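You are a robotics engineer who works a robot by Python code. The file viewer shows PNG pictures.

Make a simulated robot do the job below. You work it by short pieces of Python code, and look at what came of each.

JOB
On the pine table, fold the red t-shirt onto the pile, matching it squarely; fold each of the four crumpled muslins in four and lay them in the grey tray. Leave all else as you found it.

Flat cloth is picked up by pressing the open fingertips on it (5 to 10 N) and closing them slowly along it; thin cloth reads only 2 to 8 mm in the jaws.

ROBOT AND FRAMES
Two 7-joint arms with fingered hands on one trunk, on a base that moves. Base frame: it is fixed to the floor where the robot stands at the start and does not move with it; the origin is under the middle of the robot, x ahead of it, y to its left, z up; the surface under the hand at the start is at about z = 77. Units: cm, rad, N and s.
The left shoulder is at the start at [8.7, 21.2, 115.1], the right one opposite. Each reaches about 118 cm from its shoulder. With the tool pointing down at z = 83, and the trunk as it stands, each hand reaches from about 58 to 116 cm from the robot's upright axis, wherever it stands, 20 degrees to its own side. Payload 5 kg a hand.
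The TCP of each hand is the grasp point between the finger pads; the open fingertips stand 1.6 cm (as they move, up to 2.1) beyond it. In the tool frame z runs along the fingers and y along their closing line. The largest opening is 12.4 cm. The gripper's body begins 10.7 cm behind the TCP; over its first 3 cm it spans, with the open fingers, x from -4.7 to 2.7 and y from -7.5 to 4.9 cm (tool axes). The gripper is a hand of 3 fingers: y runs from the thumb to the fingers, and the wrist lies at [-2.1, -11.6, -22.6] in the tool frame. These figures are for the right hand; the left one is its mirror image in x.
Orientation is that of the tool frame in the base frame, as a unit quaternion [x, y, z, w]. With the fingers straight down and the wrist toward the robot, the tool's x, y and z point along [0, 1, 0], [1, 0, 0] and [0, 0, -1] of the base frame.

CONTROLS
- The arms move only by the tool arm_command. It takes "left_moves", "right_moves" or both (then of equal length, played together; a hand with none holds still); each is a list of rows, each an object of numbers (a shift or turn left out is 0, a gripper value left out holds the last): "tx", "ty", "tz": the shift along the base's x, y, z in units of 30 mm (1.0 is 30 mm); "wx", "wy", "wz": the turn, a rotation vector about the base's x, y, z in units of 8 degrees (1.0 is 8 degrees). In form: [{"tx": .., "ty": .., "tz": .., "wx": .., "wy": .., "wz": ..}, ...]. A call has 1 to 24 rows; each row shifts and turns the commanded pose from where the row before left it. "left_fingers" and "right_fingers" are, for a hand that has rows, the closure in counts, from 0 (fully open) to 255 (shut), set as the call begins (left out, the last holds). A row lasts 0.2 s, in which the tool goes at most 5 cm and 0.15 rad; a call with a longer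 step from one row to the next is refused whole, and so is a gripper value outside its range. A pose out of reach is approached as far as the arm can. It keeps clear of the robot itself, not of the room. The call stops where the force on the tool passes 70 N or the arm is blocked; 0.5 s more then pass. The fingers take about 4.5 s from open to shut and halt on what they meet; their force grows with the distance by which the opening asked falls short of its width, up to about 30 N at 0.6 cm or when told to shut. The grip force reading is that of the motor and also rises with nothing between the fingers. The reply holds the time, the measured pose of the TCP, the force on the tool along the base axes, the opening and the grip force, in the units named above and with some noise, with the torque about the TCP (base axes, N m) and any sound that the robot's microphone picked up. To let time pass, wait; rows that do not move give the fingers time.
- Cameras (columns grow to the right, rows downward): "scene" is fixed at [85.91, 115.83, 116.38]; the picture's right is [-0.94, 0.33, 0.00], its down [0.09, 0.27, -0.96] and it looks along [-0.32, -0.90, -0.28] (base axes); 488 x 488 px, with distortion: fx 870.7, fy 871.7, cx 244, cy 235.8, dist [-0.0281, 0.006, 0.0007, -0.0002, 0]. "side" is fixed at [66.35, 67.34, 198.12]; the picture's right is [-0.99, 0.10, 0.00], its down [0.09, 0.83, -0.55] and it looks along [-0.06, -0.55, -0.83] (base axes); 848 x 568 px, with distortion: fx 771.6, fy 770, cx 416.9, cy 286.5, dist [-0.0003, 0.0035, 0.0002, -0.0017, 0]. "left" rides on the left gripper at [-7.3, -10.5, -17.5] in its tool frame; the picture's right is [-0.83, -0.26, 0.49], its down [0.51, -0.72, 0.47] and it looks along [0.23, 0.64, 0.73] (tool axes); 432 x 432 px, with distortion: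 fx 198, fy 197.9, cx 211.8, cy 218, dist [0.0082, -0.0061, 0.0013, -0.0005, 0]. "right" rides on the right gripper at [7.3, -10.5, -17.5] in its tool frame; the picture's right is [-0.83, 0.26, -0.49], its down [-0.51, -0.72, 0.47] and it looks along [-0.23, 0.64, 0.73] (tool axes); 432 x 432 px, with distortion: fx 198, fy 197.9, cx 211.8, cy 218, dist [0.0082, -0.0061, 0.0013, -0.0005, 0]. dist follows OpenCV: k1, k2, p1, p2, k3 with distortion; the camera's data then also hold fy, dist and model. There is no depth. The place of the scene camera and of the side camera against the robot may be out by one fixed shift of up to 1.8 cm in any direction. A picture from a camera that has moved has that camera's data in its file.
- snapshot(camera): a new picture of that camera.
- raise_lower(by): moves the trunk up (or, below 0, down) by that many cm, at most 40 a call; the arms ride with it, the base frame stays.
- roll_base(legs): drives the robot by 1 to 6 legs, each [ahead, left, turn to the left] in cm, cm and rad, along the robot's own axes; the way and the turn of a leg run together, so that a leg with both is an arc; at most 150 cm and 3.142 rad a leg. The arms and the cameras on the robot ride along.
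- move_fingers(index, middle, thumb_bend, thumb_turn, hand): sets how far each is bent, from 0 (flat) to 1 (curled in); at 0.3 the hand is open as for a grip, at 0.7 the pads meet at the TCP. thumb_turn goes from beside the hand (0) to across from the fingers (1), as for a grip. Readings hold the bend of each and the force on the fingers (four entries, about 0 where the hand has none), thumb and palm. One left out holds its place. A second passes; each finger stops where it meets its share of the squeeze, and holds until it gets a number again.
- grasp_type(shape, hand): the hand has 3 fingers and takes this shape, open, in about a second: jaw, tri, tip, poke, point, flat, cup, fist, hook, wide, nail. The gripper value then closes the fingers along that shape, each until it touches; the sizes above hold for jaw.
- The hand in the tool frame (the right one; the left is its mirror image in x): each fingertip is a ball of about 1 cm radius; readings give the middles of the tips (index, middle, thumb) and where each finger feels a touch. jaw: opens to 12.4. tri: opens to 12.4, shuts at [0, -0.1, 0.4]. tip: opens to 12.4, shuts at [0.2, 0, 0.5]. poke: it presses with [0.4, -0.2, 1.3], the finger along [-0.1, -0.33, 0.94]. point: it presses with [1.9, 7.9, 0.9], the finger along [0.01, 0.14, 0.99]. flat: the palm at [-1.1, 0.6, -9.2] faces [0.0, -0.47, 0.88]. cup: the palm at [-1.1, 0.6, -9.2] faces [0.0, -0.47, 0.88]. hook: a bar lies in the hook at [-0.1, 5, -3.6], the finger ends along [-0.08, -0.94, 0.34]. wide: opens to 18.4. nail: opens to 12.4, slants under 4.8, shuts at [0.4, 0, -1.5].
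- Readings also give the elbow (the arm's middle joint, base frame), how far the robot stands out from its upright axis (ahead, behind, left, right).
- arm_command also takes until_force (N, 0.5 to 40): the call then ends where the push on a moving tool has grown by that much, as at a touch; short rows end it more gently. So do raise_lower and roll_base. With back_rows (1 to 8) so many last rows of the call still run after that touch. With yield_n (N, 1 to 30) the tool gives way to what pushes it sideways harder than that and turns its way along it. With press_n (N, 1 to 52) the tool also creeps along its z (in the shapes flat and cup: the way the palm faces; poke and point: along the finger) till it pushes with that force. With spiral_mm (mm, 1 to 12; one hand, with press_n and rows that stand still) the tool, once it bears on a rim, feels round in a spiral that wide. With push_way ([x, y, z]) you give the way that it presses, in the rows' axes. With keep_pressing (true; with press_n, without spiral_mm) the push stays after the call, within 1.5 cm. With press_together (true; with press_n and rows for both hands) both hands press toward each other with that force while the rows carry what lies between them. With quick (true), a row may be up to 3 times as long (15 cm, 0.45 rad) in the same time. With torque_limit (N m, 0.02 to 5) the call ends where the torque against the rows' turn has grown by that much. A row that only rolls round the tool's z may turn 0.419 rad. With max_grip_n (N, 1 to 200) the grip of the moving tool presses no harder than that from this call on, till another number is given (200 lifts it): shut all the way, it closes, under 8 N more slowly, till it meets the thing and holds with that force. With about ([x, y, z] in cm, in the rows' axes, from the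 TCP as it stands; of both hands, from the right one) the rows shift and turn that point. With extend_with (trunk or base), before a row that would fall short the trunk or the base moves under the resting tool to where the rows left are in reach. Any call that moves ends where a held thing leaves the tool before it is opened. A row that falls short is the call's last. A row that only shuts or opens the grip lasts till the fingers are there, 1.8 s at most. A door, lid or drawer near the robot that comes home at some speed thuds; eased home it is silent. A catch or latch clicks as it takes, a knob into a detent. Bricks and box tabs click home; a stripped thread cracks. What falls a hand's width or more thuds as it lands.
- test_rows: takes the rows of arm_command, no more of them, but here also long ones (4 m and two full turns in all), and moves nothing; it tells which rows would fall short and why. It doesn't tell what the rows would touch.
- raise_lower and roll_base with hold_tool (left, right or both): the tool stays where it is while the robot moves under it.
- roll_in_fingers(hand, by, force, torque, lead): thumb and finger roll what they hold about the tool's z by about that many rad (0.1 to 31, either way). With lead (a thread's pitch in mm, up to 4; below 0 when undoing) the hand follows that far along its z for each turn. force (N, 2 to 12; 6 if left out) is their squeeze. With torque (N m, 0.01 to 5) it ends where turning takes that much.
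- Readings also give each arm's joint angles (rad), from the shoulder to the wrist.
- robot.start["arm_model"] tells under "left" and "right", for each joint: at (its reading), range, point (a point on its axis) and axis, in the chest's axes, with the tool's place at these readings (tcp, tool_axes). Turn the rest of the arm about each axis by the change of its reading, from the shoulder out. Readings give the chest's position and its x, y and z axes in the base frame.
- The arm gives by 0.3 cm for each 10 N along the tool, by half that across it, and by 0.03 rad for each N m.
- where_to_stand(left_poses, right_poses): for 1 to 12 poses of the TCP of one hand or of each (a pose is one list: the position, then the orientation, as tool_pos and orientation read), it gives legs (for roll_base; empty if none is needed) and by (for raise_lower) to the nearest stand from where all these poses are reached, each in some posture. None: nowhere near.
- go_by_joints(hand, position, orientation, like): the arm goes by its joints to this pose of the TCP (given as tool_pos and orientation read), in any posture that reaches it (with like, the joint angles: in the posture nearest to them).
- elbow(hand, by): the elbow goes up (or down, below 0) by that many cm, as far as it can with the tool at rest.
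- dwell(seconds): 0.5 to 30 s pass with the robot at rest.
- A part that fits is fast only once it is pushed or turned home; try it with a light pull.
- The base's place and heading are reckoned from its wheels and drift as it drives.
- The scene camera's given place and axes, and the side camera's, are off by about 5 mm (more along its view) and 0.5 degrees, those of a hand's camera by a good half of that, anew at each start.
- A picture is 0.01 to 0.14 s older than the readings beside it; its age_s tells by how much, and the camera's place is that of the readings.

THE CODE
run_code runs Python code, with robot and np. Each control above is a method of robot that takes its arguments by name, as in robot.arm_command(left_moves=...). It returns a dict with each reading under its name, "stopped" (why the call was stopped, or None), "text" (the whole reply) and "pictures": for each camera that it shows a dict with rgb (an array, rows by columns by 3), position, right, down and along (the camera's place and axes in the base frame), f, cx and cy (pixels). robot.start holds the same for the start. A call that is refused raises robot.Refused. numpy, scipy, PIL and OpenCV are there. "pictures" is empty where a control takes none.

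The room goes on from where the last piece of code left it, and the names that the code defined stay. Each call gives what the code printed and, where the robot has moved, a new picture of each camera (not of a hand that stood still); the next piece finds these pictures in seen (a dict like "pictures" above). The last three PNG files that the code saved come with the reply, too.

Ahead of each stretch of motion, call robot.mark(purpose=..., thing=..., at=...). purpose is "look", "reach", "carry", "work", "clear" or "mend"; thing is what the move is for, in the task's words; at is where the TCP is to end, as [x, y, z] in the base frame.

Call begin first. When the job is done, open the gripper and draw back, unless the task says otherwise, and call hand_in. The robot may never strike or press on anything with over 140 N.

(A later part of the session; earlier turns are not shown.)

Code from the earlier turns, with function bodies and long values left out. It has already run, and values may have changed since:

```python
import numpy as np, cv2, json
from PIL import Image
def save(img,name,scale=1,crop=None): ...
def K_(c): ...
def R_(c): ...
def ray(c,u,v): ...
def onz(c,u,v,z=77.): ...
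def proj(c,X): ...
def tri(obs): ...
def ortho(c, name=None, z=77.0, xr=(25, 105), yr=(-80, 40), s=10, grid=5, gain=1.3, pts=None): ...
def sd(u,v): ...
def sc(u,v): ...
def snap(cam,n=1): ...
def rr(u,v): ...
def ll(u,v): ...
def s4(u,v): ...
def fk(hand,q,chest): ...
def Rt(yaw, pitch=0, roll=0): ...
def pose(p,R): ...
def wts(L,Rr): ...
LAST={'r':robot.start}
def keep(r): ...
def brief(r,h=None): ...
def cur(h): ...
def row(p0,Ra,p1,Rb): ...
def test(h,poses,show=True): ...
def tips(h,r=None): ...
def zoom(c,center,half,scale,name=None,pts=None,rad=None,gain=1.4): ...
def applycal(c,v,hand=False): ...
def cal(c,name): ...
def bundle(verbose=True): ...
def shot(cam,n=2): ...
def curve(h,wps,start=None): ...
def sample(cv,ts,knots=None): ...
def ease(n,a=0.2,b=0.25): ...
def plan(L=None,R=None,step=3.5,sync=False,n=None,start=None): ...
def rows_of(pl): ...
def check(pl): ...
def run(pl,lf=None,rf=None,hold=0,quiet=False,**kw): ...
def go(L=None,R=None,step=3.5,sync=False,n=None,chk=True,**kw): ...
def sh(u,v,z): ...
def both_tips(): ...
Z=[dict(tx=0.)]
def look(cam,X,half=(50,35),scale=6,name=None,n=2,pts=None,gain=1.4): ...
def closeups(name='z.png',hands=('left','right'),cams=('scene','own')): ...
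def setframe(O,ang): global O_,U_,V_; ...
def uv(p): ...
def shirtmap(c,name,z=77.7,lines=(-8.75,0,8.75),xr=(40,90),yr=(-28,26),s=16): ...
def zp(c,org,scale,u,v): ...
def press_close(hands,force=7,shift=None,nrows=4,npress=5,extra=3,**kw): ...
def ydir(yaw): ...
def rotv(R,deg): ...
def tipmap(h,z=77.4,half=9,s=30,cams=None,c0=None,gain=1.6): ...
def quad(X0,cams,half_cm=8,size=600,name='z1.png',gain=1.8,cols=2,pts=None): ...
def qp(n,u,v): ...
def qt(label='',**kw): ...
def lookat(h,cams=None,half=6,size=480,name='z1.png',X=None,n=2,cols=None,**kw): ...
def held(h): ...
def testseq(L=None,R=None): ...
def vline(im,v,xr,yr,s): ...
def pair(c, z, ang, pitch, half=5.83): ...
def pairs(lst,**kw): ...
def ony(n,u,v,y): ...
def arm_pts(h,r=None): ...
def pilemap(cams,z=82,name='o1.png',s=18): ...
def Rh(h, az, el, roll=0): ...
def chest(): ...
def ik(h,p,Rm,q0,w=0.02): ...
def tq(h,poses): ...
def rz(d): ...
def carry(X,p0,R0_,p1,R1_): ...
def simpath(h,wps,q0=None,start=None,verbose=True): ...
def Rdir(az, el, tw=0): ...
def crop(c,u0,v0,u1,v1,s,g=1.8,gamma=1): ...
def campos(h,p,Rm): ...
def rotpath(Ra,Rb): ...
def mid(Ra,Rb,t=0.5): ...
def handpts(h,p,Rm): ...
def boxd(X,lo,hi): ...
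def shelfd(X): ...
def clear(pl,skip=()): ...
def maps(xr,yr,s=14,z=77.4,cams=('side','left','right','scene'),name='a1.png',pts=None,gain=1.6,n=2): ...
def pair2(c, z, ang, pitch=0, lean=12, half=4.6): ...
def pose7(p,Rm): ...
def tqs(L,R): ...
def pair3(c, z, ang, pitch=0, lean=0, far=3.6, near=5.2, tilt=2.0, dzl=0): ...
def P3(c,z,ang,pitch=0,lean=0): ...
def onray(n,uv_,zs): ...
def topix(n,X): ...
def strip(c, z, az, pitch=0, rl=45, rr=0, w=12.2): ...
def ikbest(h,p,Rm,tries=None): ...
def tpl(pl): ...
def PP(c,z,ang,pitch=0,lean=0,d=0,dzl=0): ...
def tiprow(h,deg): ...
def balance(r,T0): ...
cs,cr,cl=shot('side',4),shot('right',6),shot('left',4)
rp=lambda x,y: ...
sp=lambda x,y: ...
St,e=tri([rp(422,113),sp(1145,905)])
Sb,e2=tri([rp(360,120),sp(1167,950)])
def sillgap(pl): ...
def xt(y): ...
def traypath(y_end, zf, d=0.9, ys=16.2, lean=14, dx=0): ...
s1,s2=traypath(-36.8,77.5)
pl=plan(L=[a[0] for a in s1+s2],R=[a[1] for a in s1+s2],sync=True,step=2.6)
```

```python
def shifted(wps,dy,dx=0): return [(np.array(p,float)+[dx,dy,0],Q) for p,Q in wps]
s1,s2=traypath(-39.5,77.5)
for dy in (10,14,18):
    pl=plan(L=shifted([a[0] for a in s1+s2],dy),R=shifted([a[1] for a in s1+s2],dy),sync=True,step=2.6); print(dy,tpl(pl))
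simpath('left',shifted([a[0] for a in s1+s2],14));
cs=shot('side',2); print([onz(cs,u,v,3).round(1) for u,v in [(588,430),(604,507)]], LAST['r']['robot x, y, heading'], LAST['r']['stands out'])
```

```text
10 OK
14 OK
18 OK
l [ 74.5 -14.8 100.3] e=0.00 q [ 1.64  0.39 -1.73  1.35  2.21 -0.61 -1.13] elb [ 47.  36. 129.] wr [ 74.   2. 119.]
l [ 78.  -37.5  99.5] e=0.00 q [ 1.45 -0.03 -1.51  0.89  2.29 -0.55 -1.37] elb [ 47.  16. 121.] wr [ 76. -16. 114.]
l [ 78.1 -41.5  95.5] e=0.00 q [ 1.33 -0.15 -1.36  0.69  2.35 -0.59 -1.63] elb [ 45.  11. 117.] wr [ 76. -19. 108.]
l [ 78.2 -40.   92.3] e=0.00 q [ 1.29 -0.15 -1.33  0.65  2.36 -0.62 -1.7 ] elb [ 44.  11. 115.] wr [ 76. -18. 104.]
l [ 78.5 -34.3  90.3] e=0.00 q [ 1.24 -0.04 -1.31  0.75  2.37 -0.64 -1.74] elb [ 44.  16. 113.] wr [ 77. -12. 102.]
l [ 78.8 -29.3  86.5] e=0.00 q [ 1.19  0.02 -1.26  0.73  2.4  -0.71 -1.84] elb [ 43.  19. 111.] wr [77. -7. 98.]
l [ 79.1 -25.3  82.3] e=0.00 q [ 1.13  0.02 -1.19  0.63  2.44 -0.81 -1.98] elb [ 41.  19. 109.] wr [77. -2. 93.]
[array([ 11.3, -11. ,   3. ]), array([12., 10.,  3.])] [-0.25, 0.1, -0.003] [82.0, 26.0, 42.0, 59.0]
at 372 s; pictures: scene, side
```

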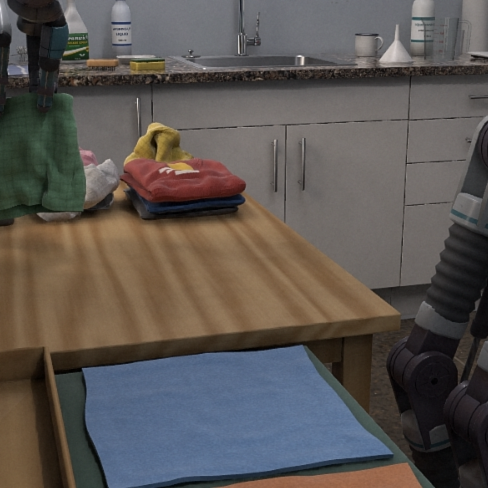

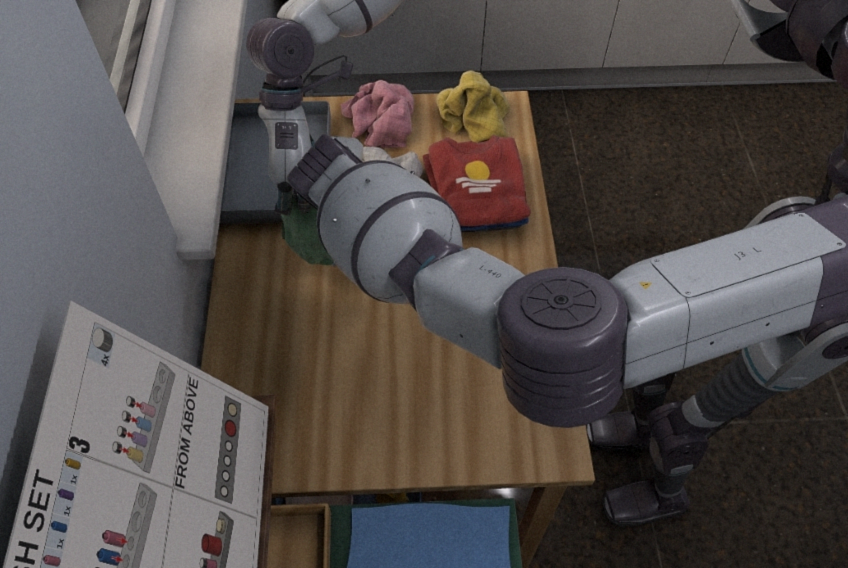

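```python
before={c:shot(c,4) for c in ['left','right','side','scene']}; pb={h:cur(h) for h in ('left','right')}
robot.mark(purpose='carry',thing='green muslin to the grey tray',at=[87,-39.5,82])
r=keep(robot.roll_base(legs=[[0,-12,0]])); brief(r); print(r['robot x, y, heading'])
after={c:shot(c,4) for c in ['left','right','side','scene']}
ims=[ortho(d[c],z=77.1,xr=(30,96),yr=(-45,26),s=9,gain=1.6) for c in ('left','right') for d in (before,after)]
Image.fromarray(np.vstack([np.hstack(ims[:2]),np.hstack(ims[2:])])).save('a1.png')
```

```text
t=373.7 stop=None 
 l p=[68.88, -28.54, 99.47] F=[2.1, -0.2, -0.4] open=0.00 gf=30.3 ff=[0.0, 0.0, 0.0, 0.0, 0.1, 0.0] elb=[49.0, 21.0, 135.0] 
 r p=[76.85, -29.32, 99.37] F=[-2.5, 1.2, 0.9] open=0.00 gf=30.1 ff=[0.0, 0.0, 0.0, 0.1, 0.0, 0.0] elb=[40.0, -62.0, 135.0]
[0.31, -12.16, 0.001]
at 375 s; pictures: scene, right, left, side, a1.png
```

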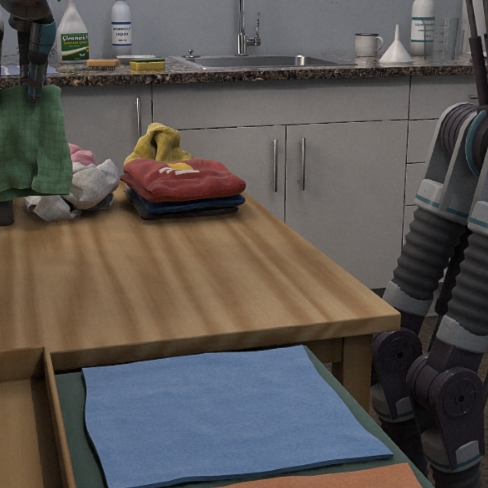

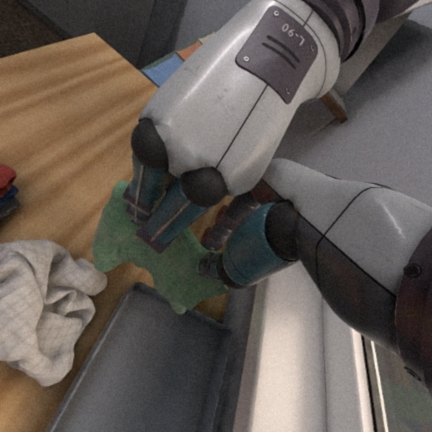

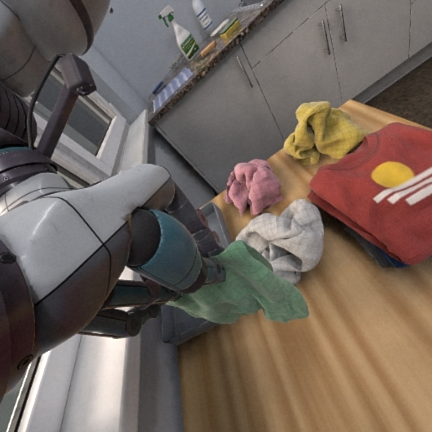

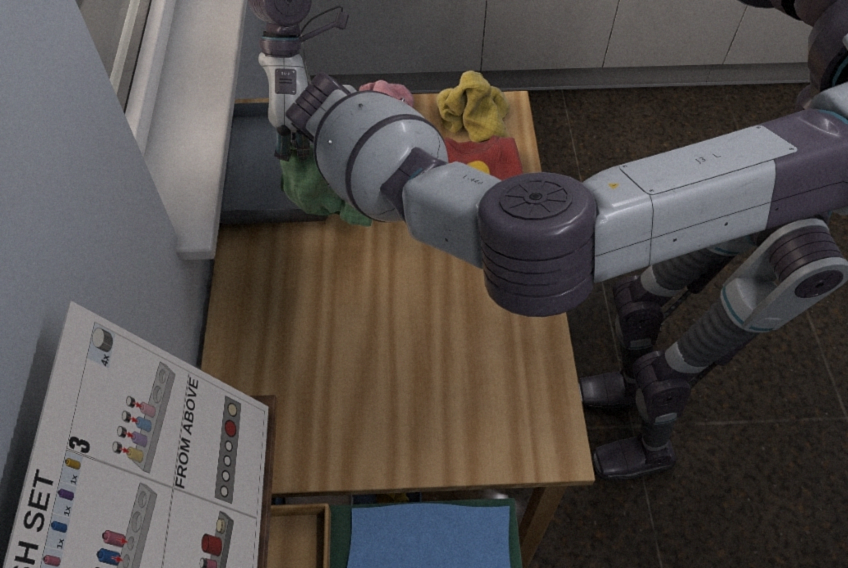

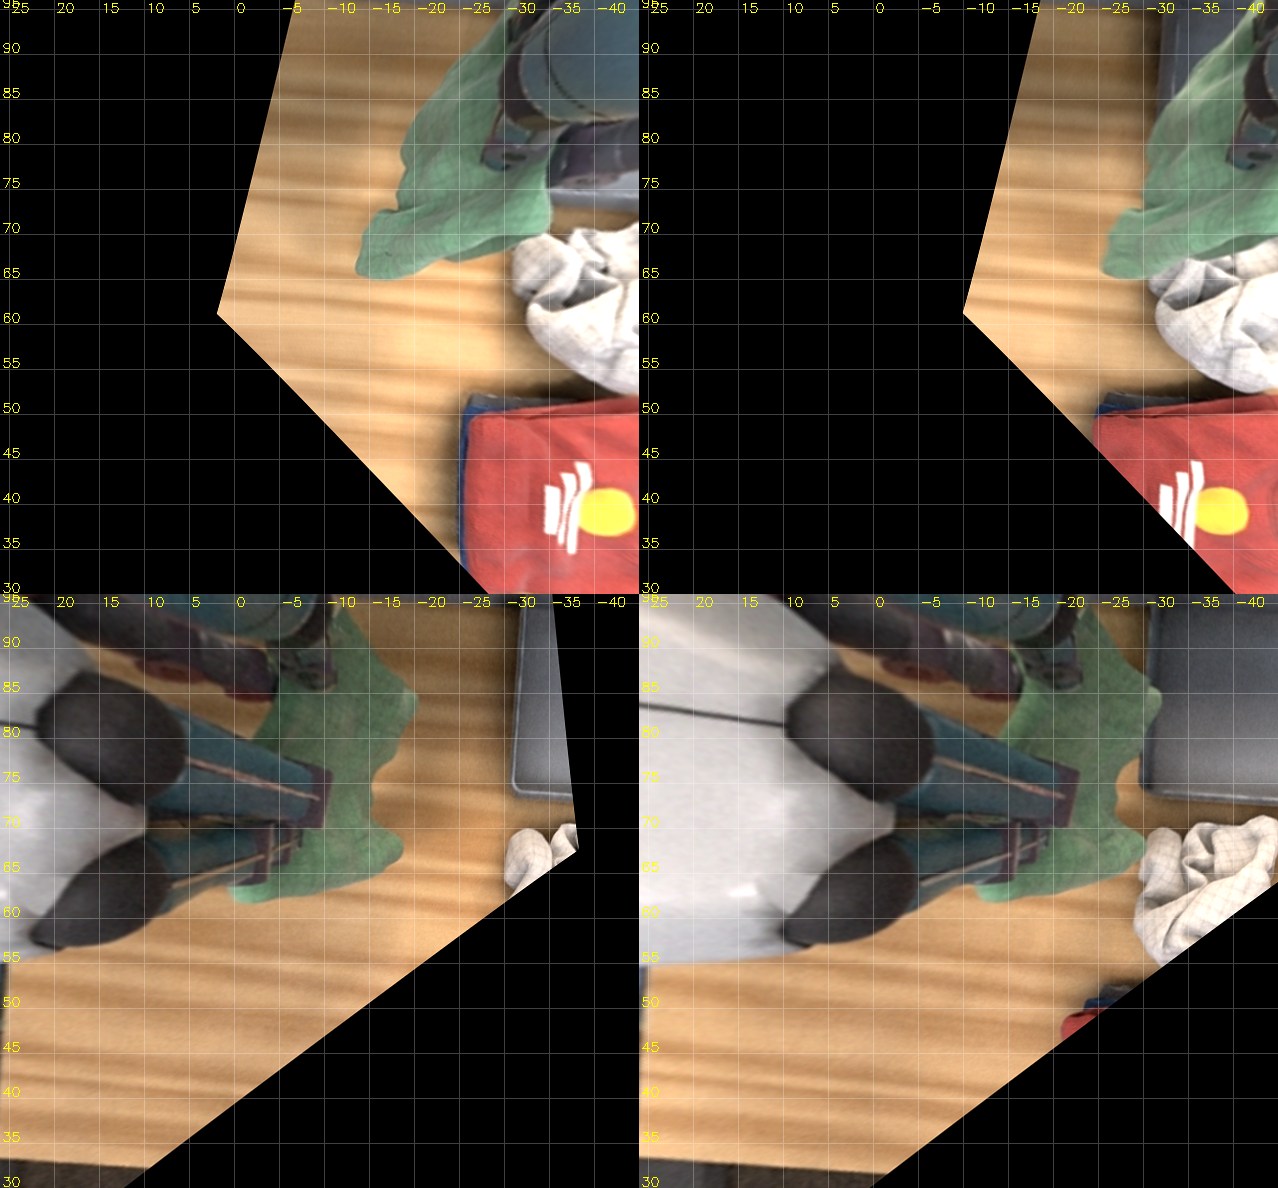

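```python
for nm in ('scene','side'):
    print(nm, proj(before[nm],pb['left'][0]+pb['left'][1]@np.array([0,-1.3,0.5]))[0].round(1), proj(after[nm],cur('left')[0]+cur('left')[1]@np.array([0,-1.3,0.5]))[0].round(1))
def traypath(y_end,zf,d=0.9,ys=17,lean=14,dx=0):
    W=[((xt(-44)-1.8,y_end-ys+10),zf+22,14,11),((xt(y_end-ys)-0.3,y_end-ys+1.5),zf+20,20,13),((xt(y_end-ys),y_end-ys),zf+16.5,22,lean)]
    W2=[((xt(y_end-ys+2.5),y_end-ys+2.5),zf+14.3,25,lean),((xt(y_end-9),y_end-9),zf+12.3,30,lean),((xt(y_end-4),y_end-4),zf+8.7,35,lean),((xt(y_end),y_end),zf+4.6,38,lean)]
    f=lambda W:[PP((c[0]+dx,c[1]),z,-3.4,p,l,d=d) for c,z,p,l in W]
    return f(W),f(W2)
s1,s2=traypath(-38.5,77.5)
pl=plan(L=[a[0] for a in s1+s2],R=[a[1] for a in s1+s2],sync=True,step=2.6); t=tpl(pl); print(t,len(pl['left'][0])); print(sillgap(pl))
if t=='OK':
    r=go(L=[a[0] for a in s1],R=[a[1] for a in s1],sync=True,step=2.6,hold=1)
    quad(np.array([82,-53,84.]),{c:shot(c,2) for c in ['side','left','right']},half_cm=15,size=600,name='a1.png',gain=2.6,cols=3)
```

```text
scene [ 46.9 103.9] [36.5 95.2]
side [346.5 208.9] [342.5 155.9]
OK 28
(1.2, 'right', 20, (-3.7, 4, -3))
t=379.2 stop=None 
 l p=[78.17, -55.2, 94.0] F=[1.0, 0.7, -0.3] open=0.00 gf=29.4 ff=[0.0, 0.0, 0.1, 0.0, 0.0, 0.0] elb=[45.0, -6.0, 120.0] 
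 r p=[85.82, -55.75, 94.03] F=[-1.2, 1.4, 0.4] open=0.00 gf=30.4 ff=[0.0, 0.1, 0.0, 0.0, 0.0, 0.0] elb=[40.0, -62.0, 132.0]
at 379 s; pictures: scene, right, left, side, a1.png
```

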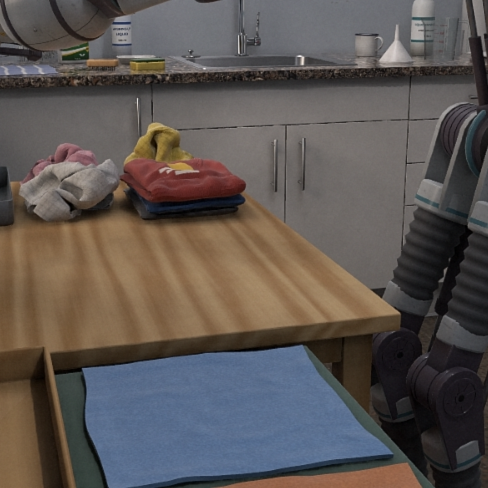

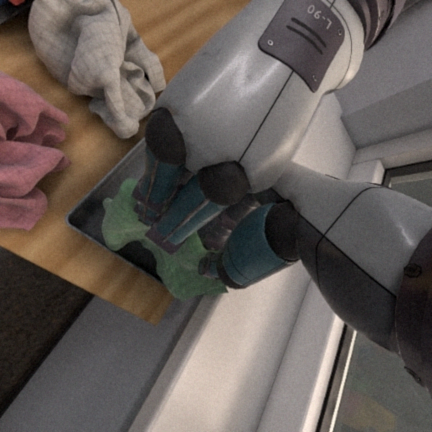

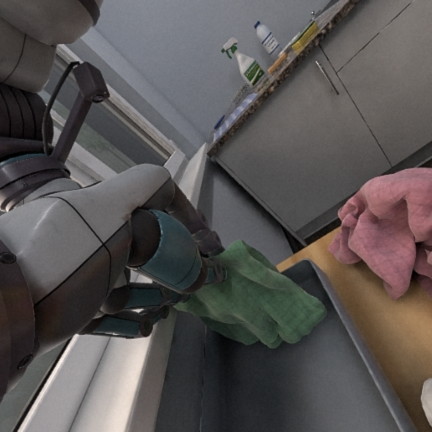

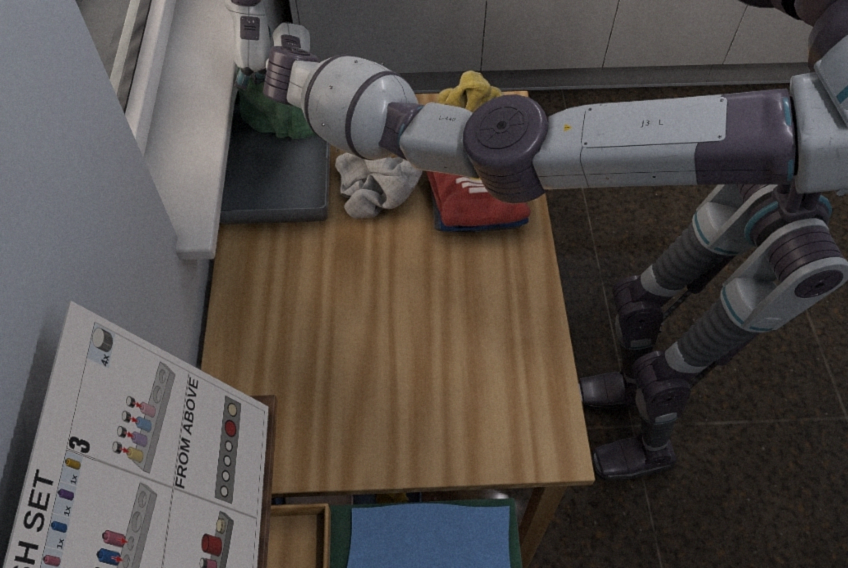

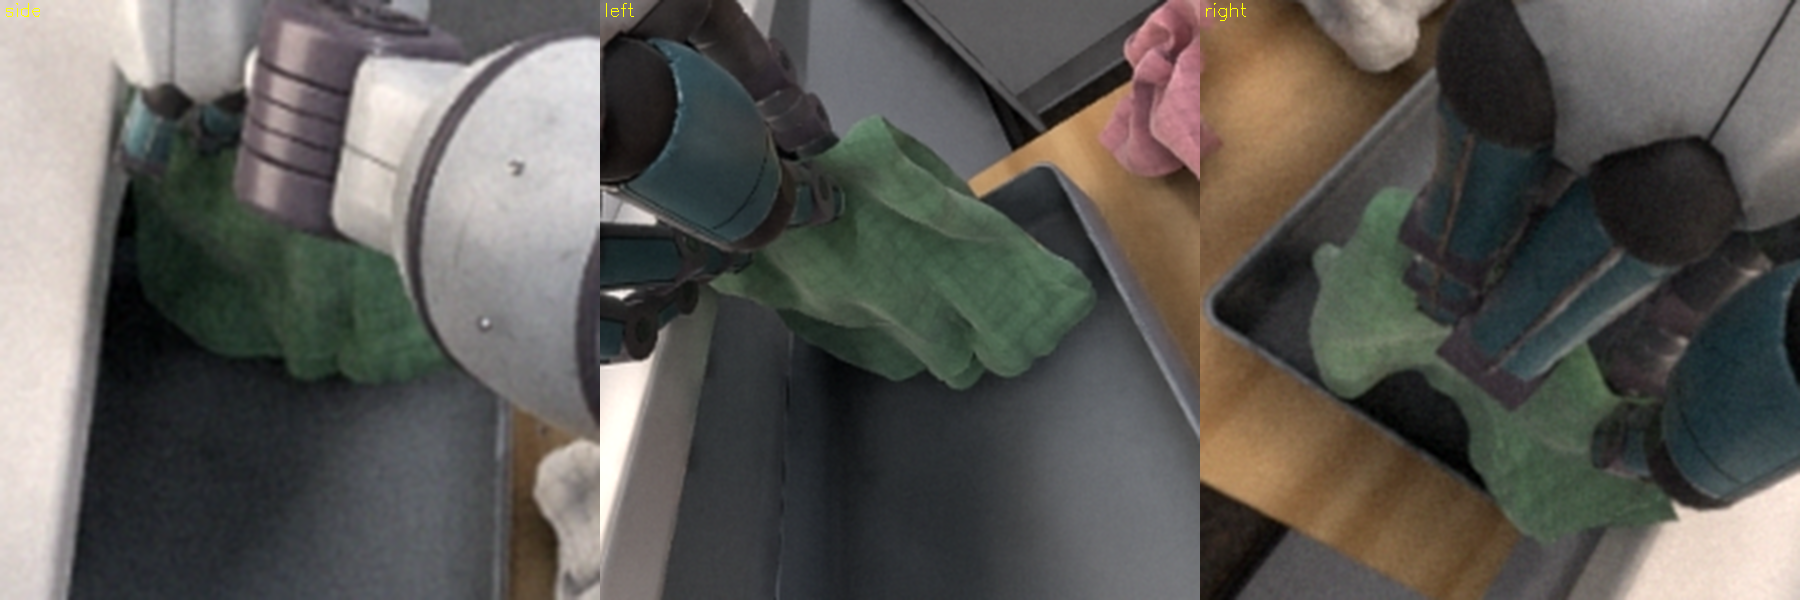

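```python
r=go(L=[a[0] for a in s2],R=[a[1] for a in s2],sync=True,step=2.0,hold=1)
quad(np.array([83,-45,79.]),{c:shot(c,3) for c in ['side','left','right']},half_cm=15,size=600,name='a1.png',gain=2.8,cols=3)
```

```text
t=382.6 stop=None 
 l p=[79.07, -38.27, 82.16] F=[1.4, 0.4, -0.3] open=0.00 gf=29.6 ff=[0.0, 0.0, 0.0, 0.0, 0.0, 0.0] elb=[41.0, 5.0, 108.0] 
 r p=[86.96, -38.67, 82.07] F=[-0.9, 2.0, 0.7] open=0.00 gf=29.6 ff=[0.1, 0.0, 0.1, 0.0, 0.1, 0.0] elb=[47.0, -48.0, 128.0]
at 383 s; pictures: scene, right, left, side, a1.png
```

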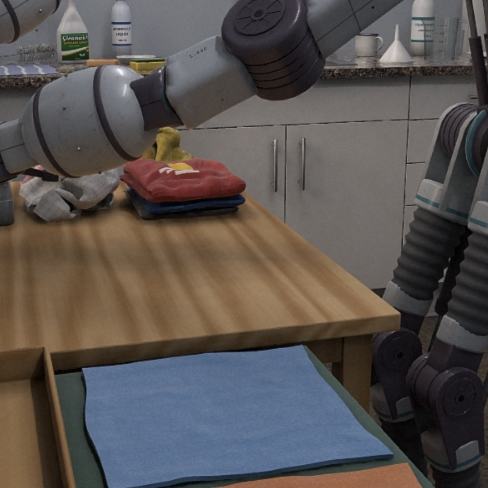

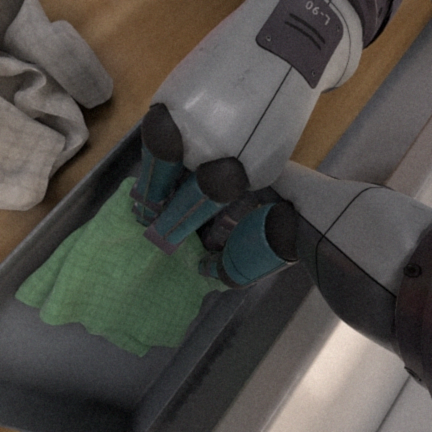

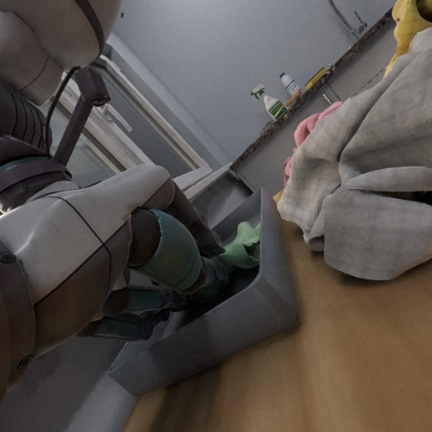

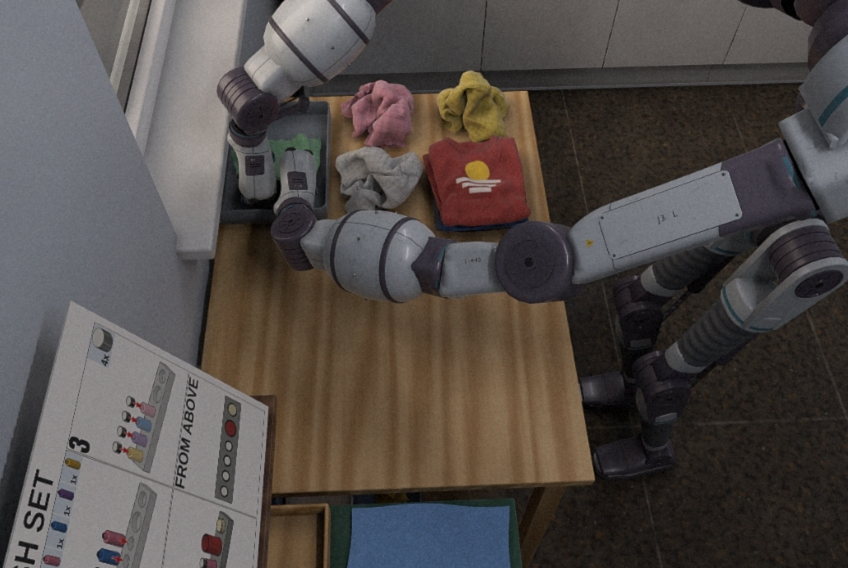

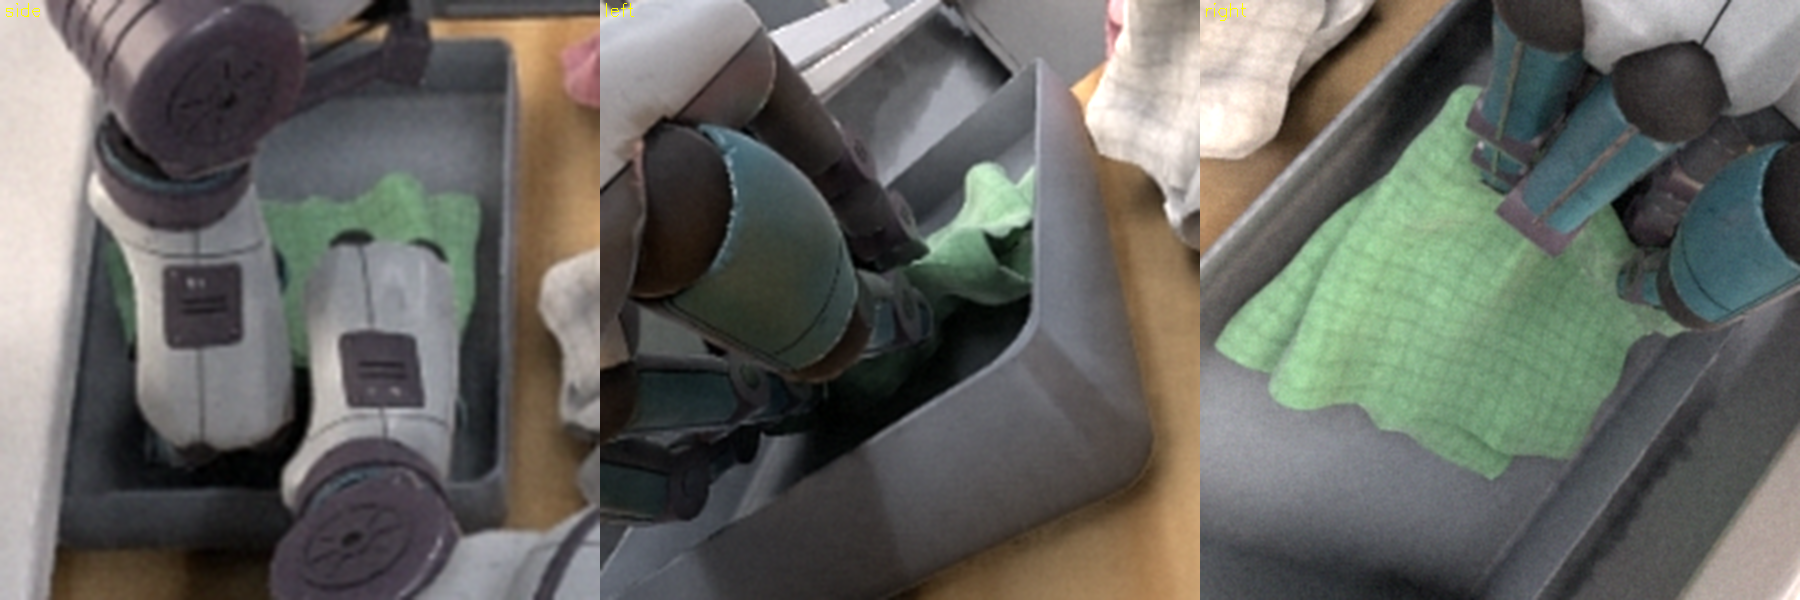

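```python
maps((70,98),(-64,-30),s=24,z=78.3,cams=('right','side'),gain=3.0,n=8)
```

```text
at 383 s; pictures: a1.png
```

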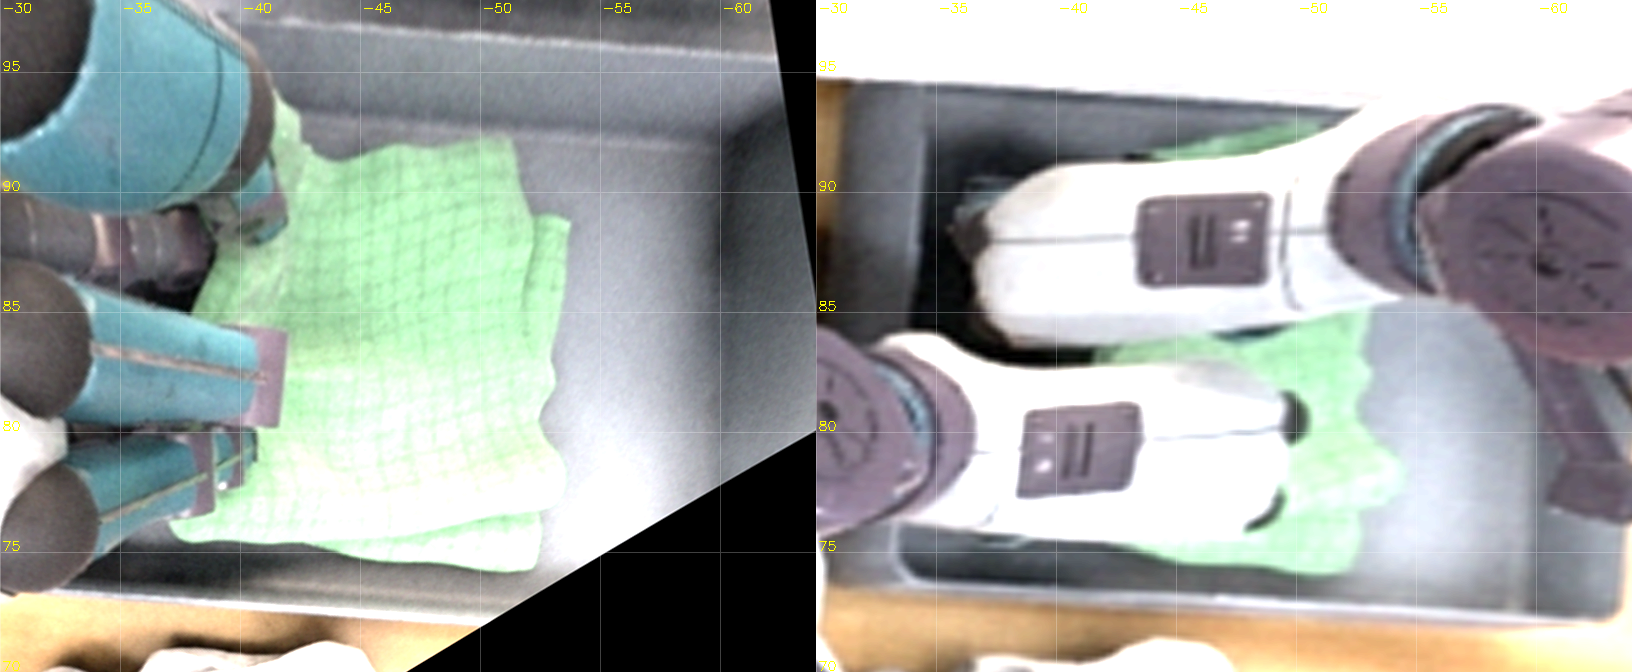

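```python
quad(np.array([73,-29,88.]),after,half_cm=12,size=700,name='a1.png',gain=2.6)
```

```text
at 383 s; pictures: a1.png
```

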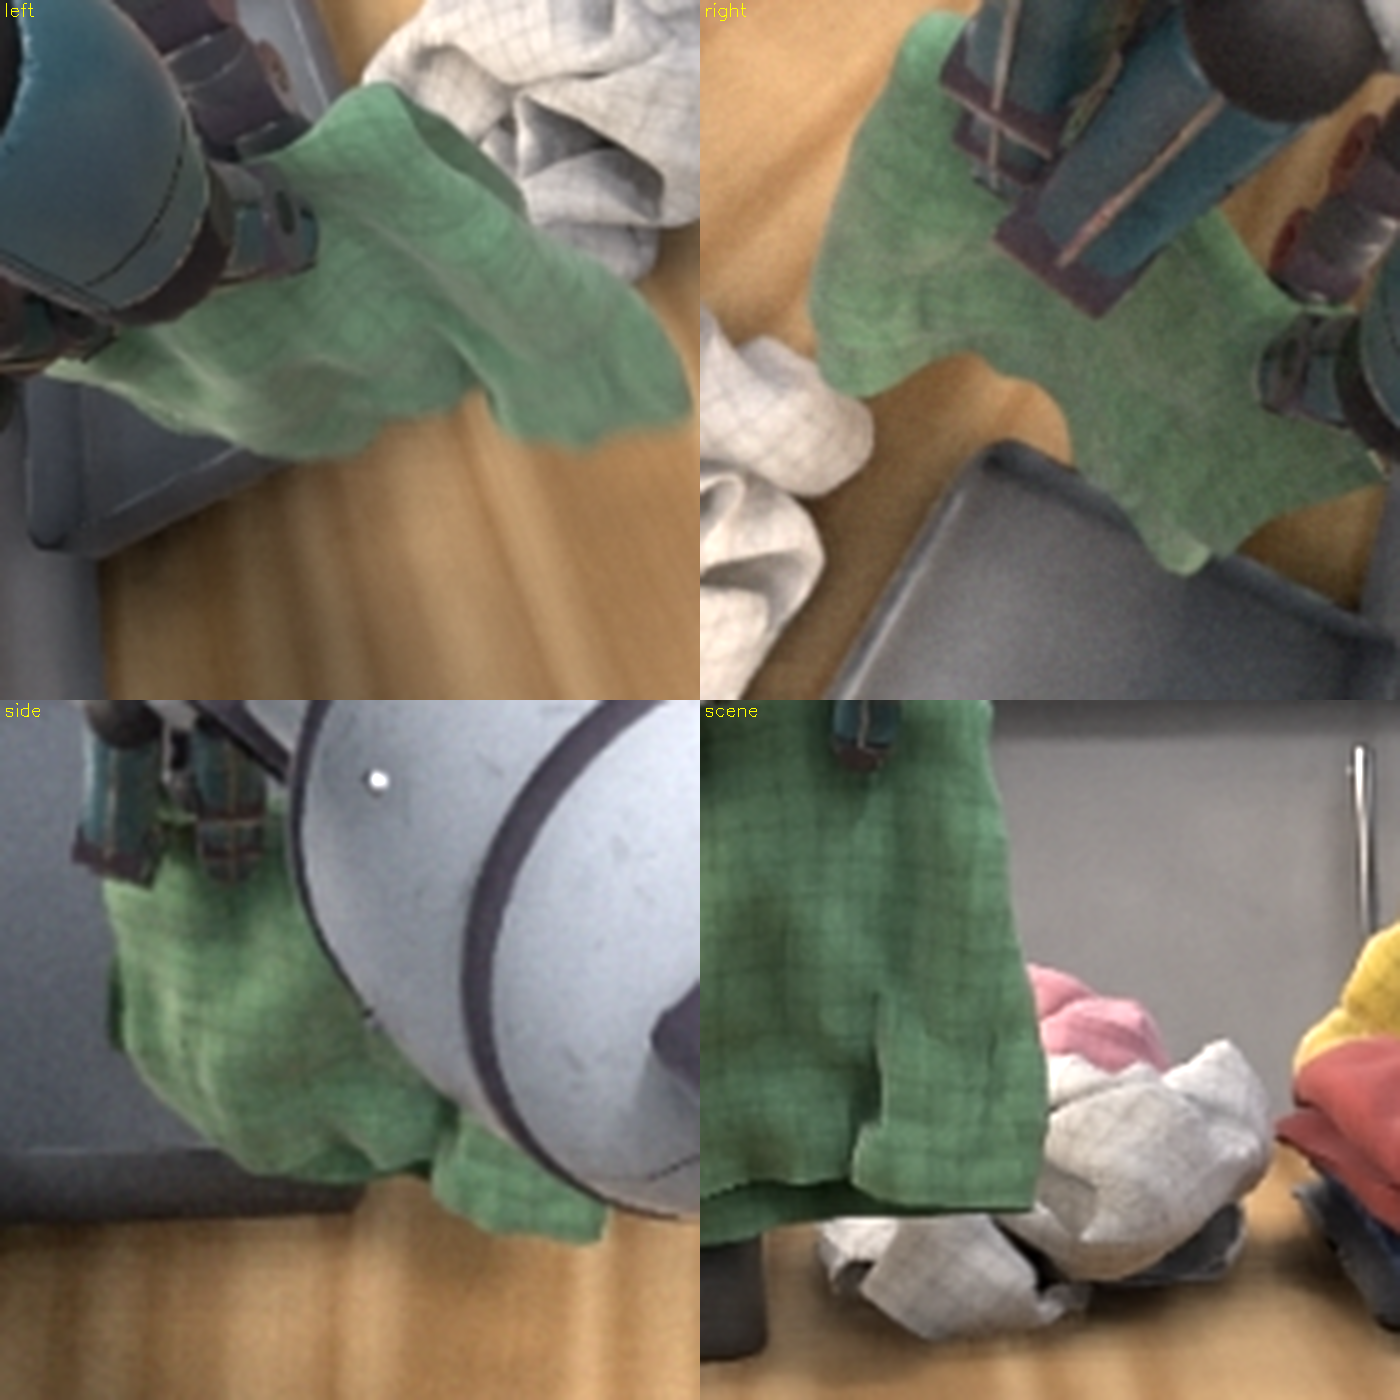

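```python
pL,RL=cur('left'); pR,RR=cur('right')
up1=np.array([-0.1,1.6,1.6]); up2=np.array([-2.0,2.6,7]); up3=np.array([-7,4,14])
WL=[(pL+up1,RL),(pL+up2,RL),(pL+up3+[-1,3,0],RL),([62,-8,102],Rt(-55,25,-25)),([60,10,104],Rt(-15,5,-55))]
WR=[(pR+up1,RR),(pR+up2,RR),(pR+up3,RR),([72,-39,100],Rt(55,-10,0)),([64,-42,100],Rt(20,0,0))]
pl=plan(L=WL,R=WR,sync=True,step=3.5); t=tpl(pl); print(t,len(pl['left'][0]),sillgap(pl)); clear(pl,skip=('sill',))
robot.mark(purpose='clear',thing='green muslin',at=[64,-42,100])
if t=='OK':
    r=keep(robot.arm_command(left_moves=Z*3,right_moves=Z*3,left_fingers=190,right_fingers=190)); brief(r)
    r=run(plan(L=WL,R=WR,sync=True,step=3.5)); print(r['left_joint angles'], r['right_joint angles'])
    maps((70,98),(-64,-30),s=22,z=78.5,cams=('right','side'),gain=2.4,n=4)
```

```text
OK 27 (2.0, 'right', 0, (-4.7, 0, -10.7))
left {'table': (4.7, 'thumb', 0)}
right {'wall': (6.1, 'wrist', 0), 'table': (5.9, 'knuckle', 0)}
t=384.4 stop=None 
 l p=[79.07, -38.27, 82.05] F=[0.0, 1.4, 0.1] open=3.27 gf=0.2 ff=[0.0, 0.0, 0.0, 0.0, 0.0, 0.0] elb=[41.0, 5.0, 108.0] 
 r p=[86.96, -38.73, 82.08] F=[-0.3, 1.0, 0.4] open=3.20 gf=0.0 ff=[0.1, 0.0, 0.0, 0.1, 0.0, 0.0] elb=[47.0, -48.0, 128.0]
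t=392.0 stop=None 
 l p=[59.96, 10.01, 104.03] F=[0.1, 1.3, 0.0] open=3.27 gf=0.2 ff=[0.0, 0.1, 0.0, 0.0, 0.0, 0.1] elb=[17.0, 54.0, 128.0] 
 r p=[64.0, -41.96, 99.95] F=[-1.1, 0.2, 0.4] open=3.20 gf=0.0 ff=[0.0, 0.0, 0.0, 0.0, 0.0, 0.0] elb=[23.0, -76.0, 138.0]
[1.241, 1.283, -1.431, 1.883, 2.552, -0.414, -0.297] [1.939, 1.178, -2.084, 2.011, 1.018, -0.686, 0.763]
at 392 s; pictures: scene, right, left, side, a1.png
```

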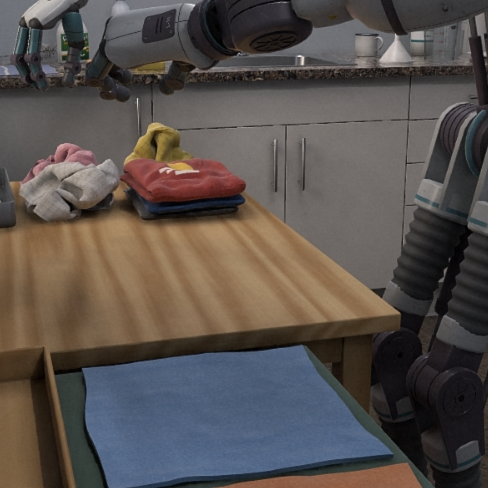

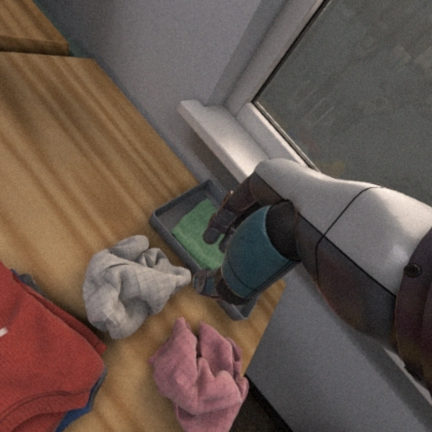

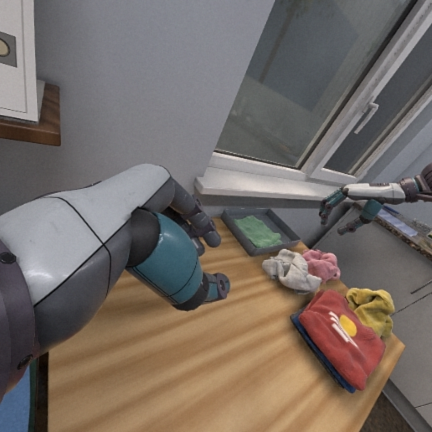

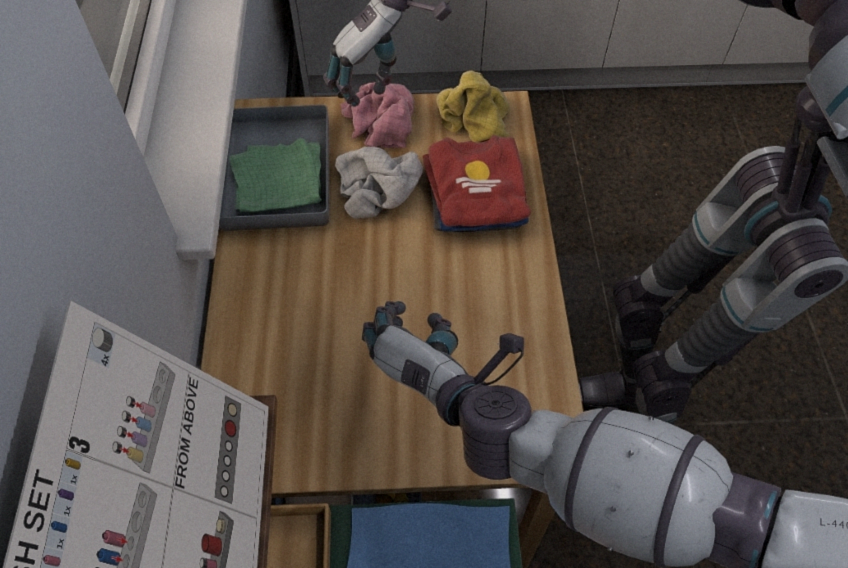

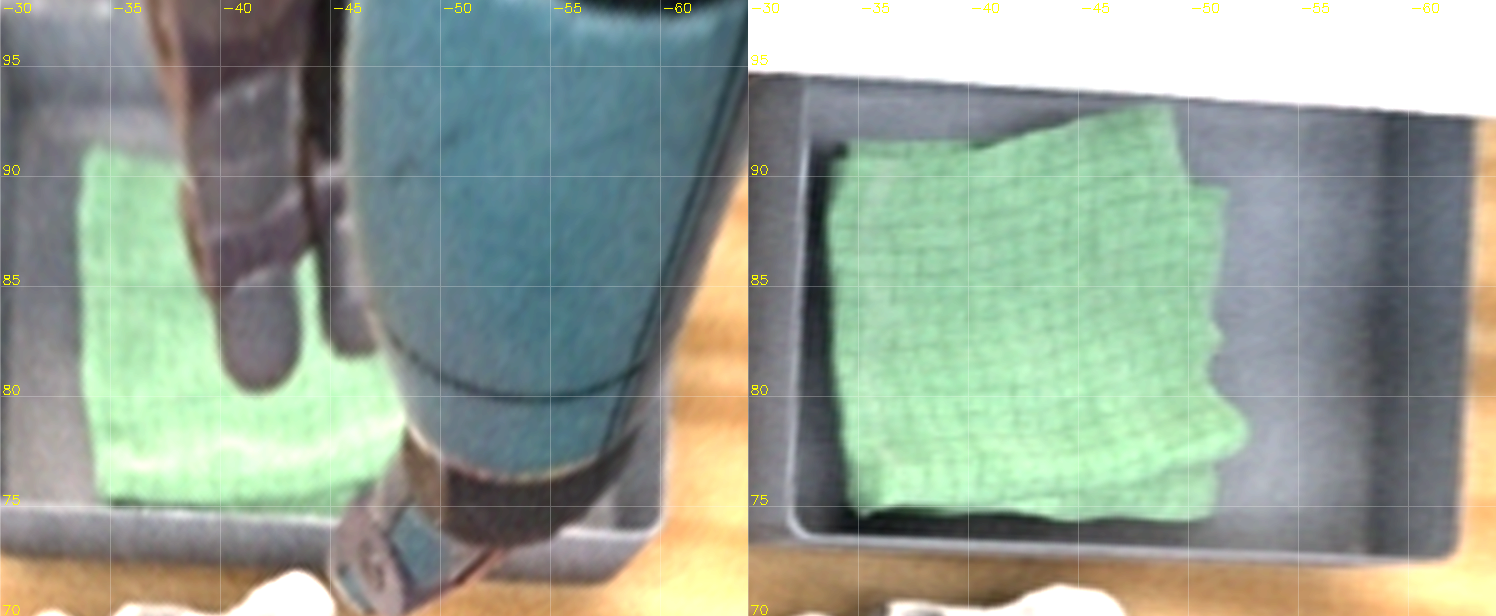

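```python
cams={c:shot(c,10) for c in ['side','left','right']}
quad(np.array([79,-48,79.]),cams,half_cm=8,size=600,name='a1.png',gain=2.6,cols=3)
```

```text
at 392 s; pictures: a1.png
```

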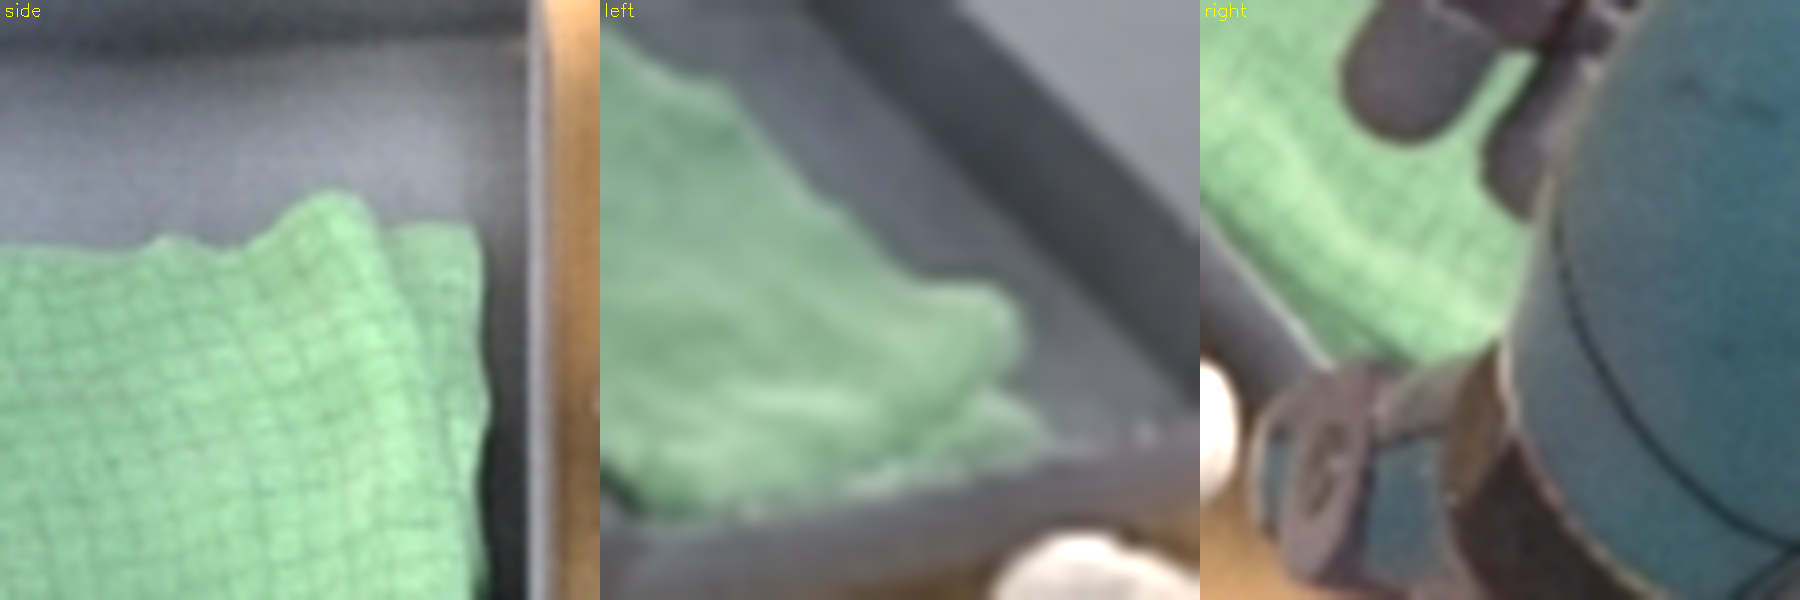

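```python
qt('loop end top',side=(335,192),left=(995,288))
qt('loop end near',side=(378,228),left=(1022,345))
qt('bottom corner',side=(476,232),left=(1060,447))
qt('valley',side=(235,252),left=(905,280))
qt('loop mid',side=(392,400),right=(1450,290))
c,u,v=qp('side',385,380); print([ (onz(c,u,v,z).round(1),topix('right',onz(c,u,v,z))) for z in (78.5,79.5,80.5)])
c,u,v=qp('side',415,380); print([ (onz(c,u,v,z).round(1),topix('right',onz(c,u,v,z))) for z in (78,79,80)])
```

```text
loop end top [ 78.35 -50.51  80.19] [0.47 0.47]
loop end near [ 77.05 -50.13  79.49] [0.09 0.09]
bottom corner [ 74.76 -51.35  77.63] [0.31 0.31]
valley [ 81.08 -51.28  77.77] [0.14 0.14]
loop mid [ 77.54 -45.94  78.53] [0.98 0.98]
[(array([ 77. , -45.7,  78.5]), array([1396.,  304.])), (array([ 76.9, -44.7,  79.5]), array([1387.,  268.])), (array([ 76.8, -43.8,  80.5]), array([1379.,  230.]))]
[(array([ 76.3, -46.1,  78. ]), array([1381.,  339.])), (array([ 76.2, -45.1,  79. ]), array([1373.,  303.])), (array([ 76.1, -44.2,  80. ]), array([1364.,  266.]))]
at 392 s; pictures: none, as the robot has not moved
```

```python
Rf=Rt(9,-10,0); gp=np.array([78.5,-48.2,80.1])
robot.mark(purpose='mend',thing='square up the green muslin',at=[float(v) for v in gp])
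r=go(R=[([73,-46,93],mid(cur('right')[1],Rf,.7)),(gp+[0.3,0,5],Rf),(gp,Rf)],rf=168,step=3)
quad(gp,{c:shot(c,5) for c in ['side','left','right']},half_cm=8,size=600,name='a1.png',gain=2.8,cols=3,pts=tips('right'))
```

```text
t=394.8 stop=None 
 r p=[78.51, -48.22, 80.14] F=[-0.8, 0.6, 0.7] open=4.03 gf=0.0 ff=[0.1, 0.1, 0.0, 0.1, 0.0, 0.0] elb=[38.0, -65.0, 130.0]
at 395 s; pictures: scene, right, side, a1.png
```

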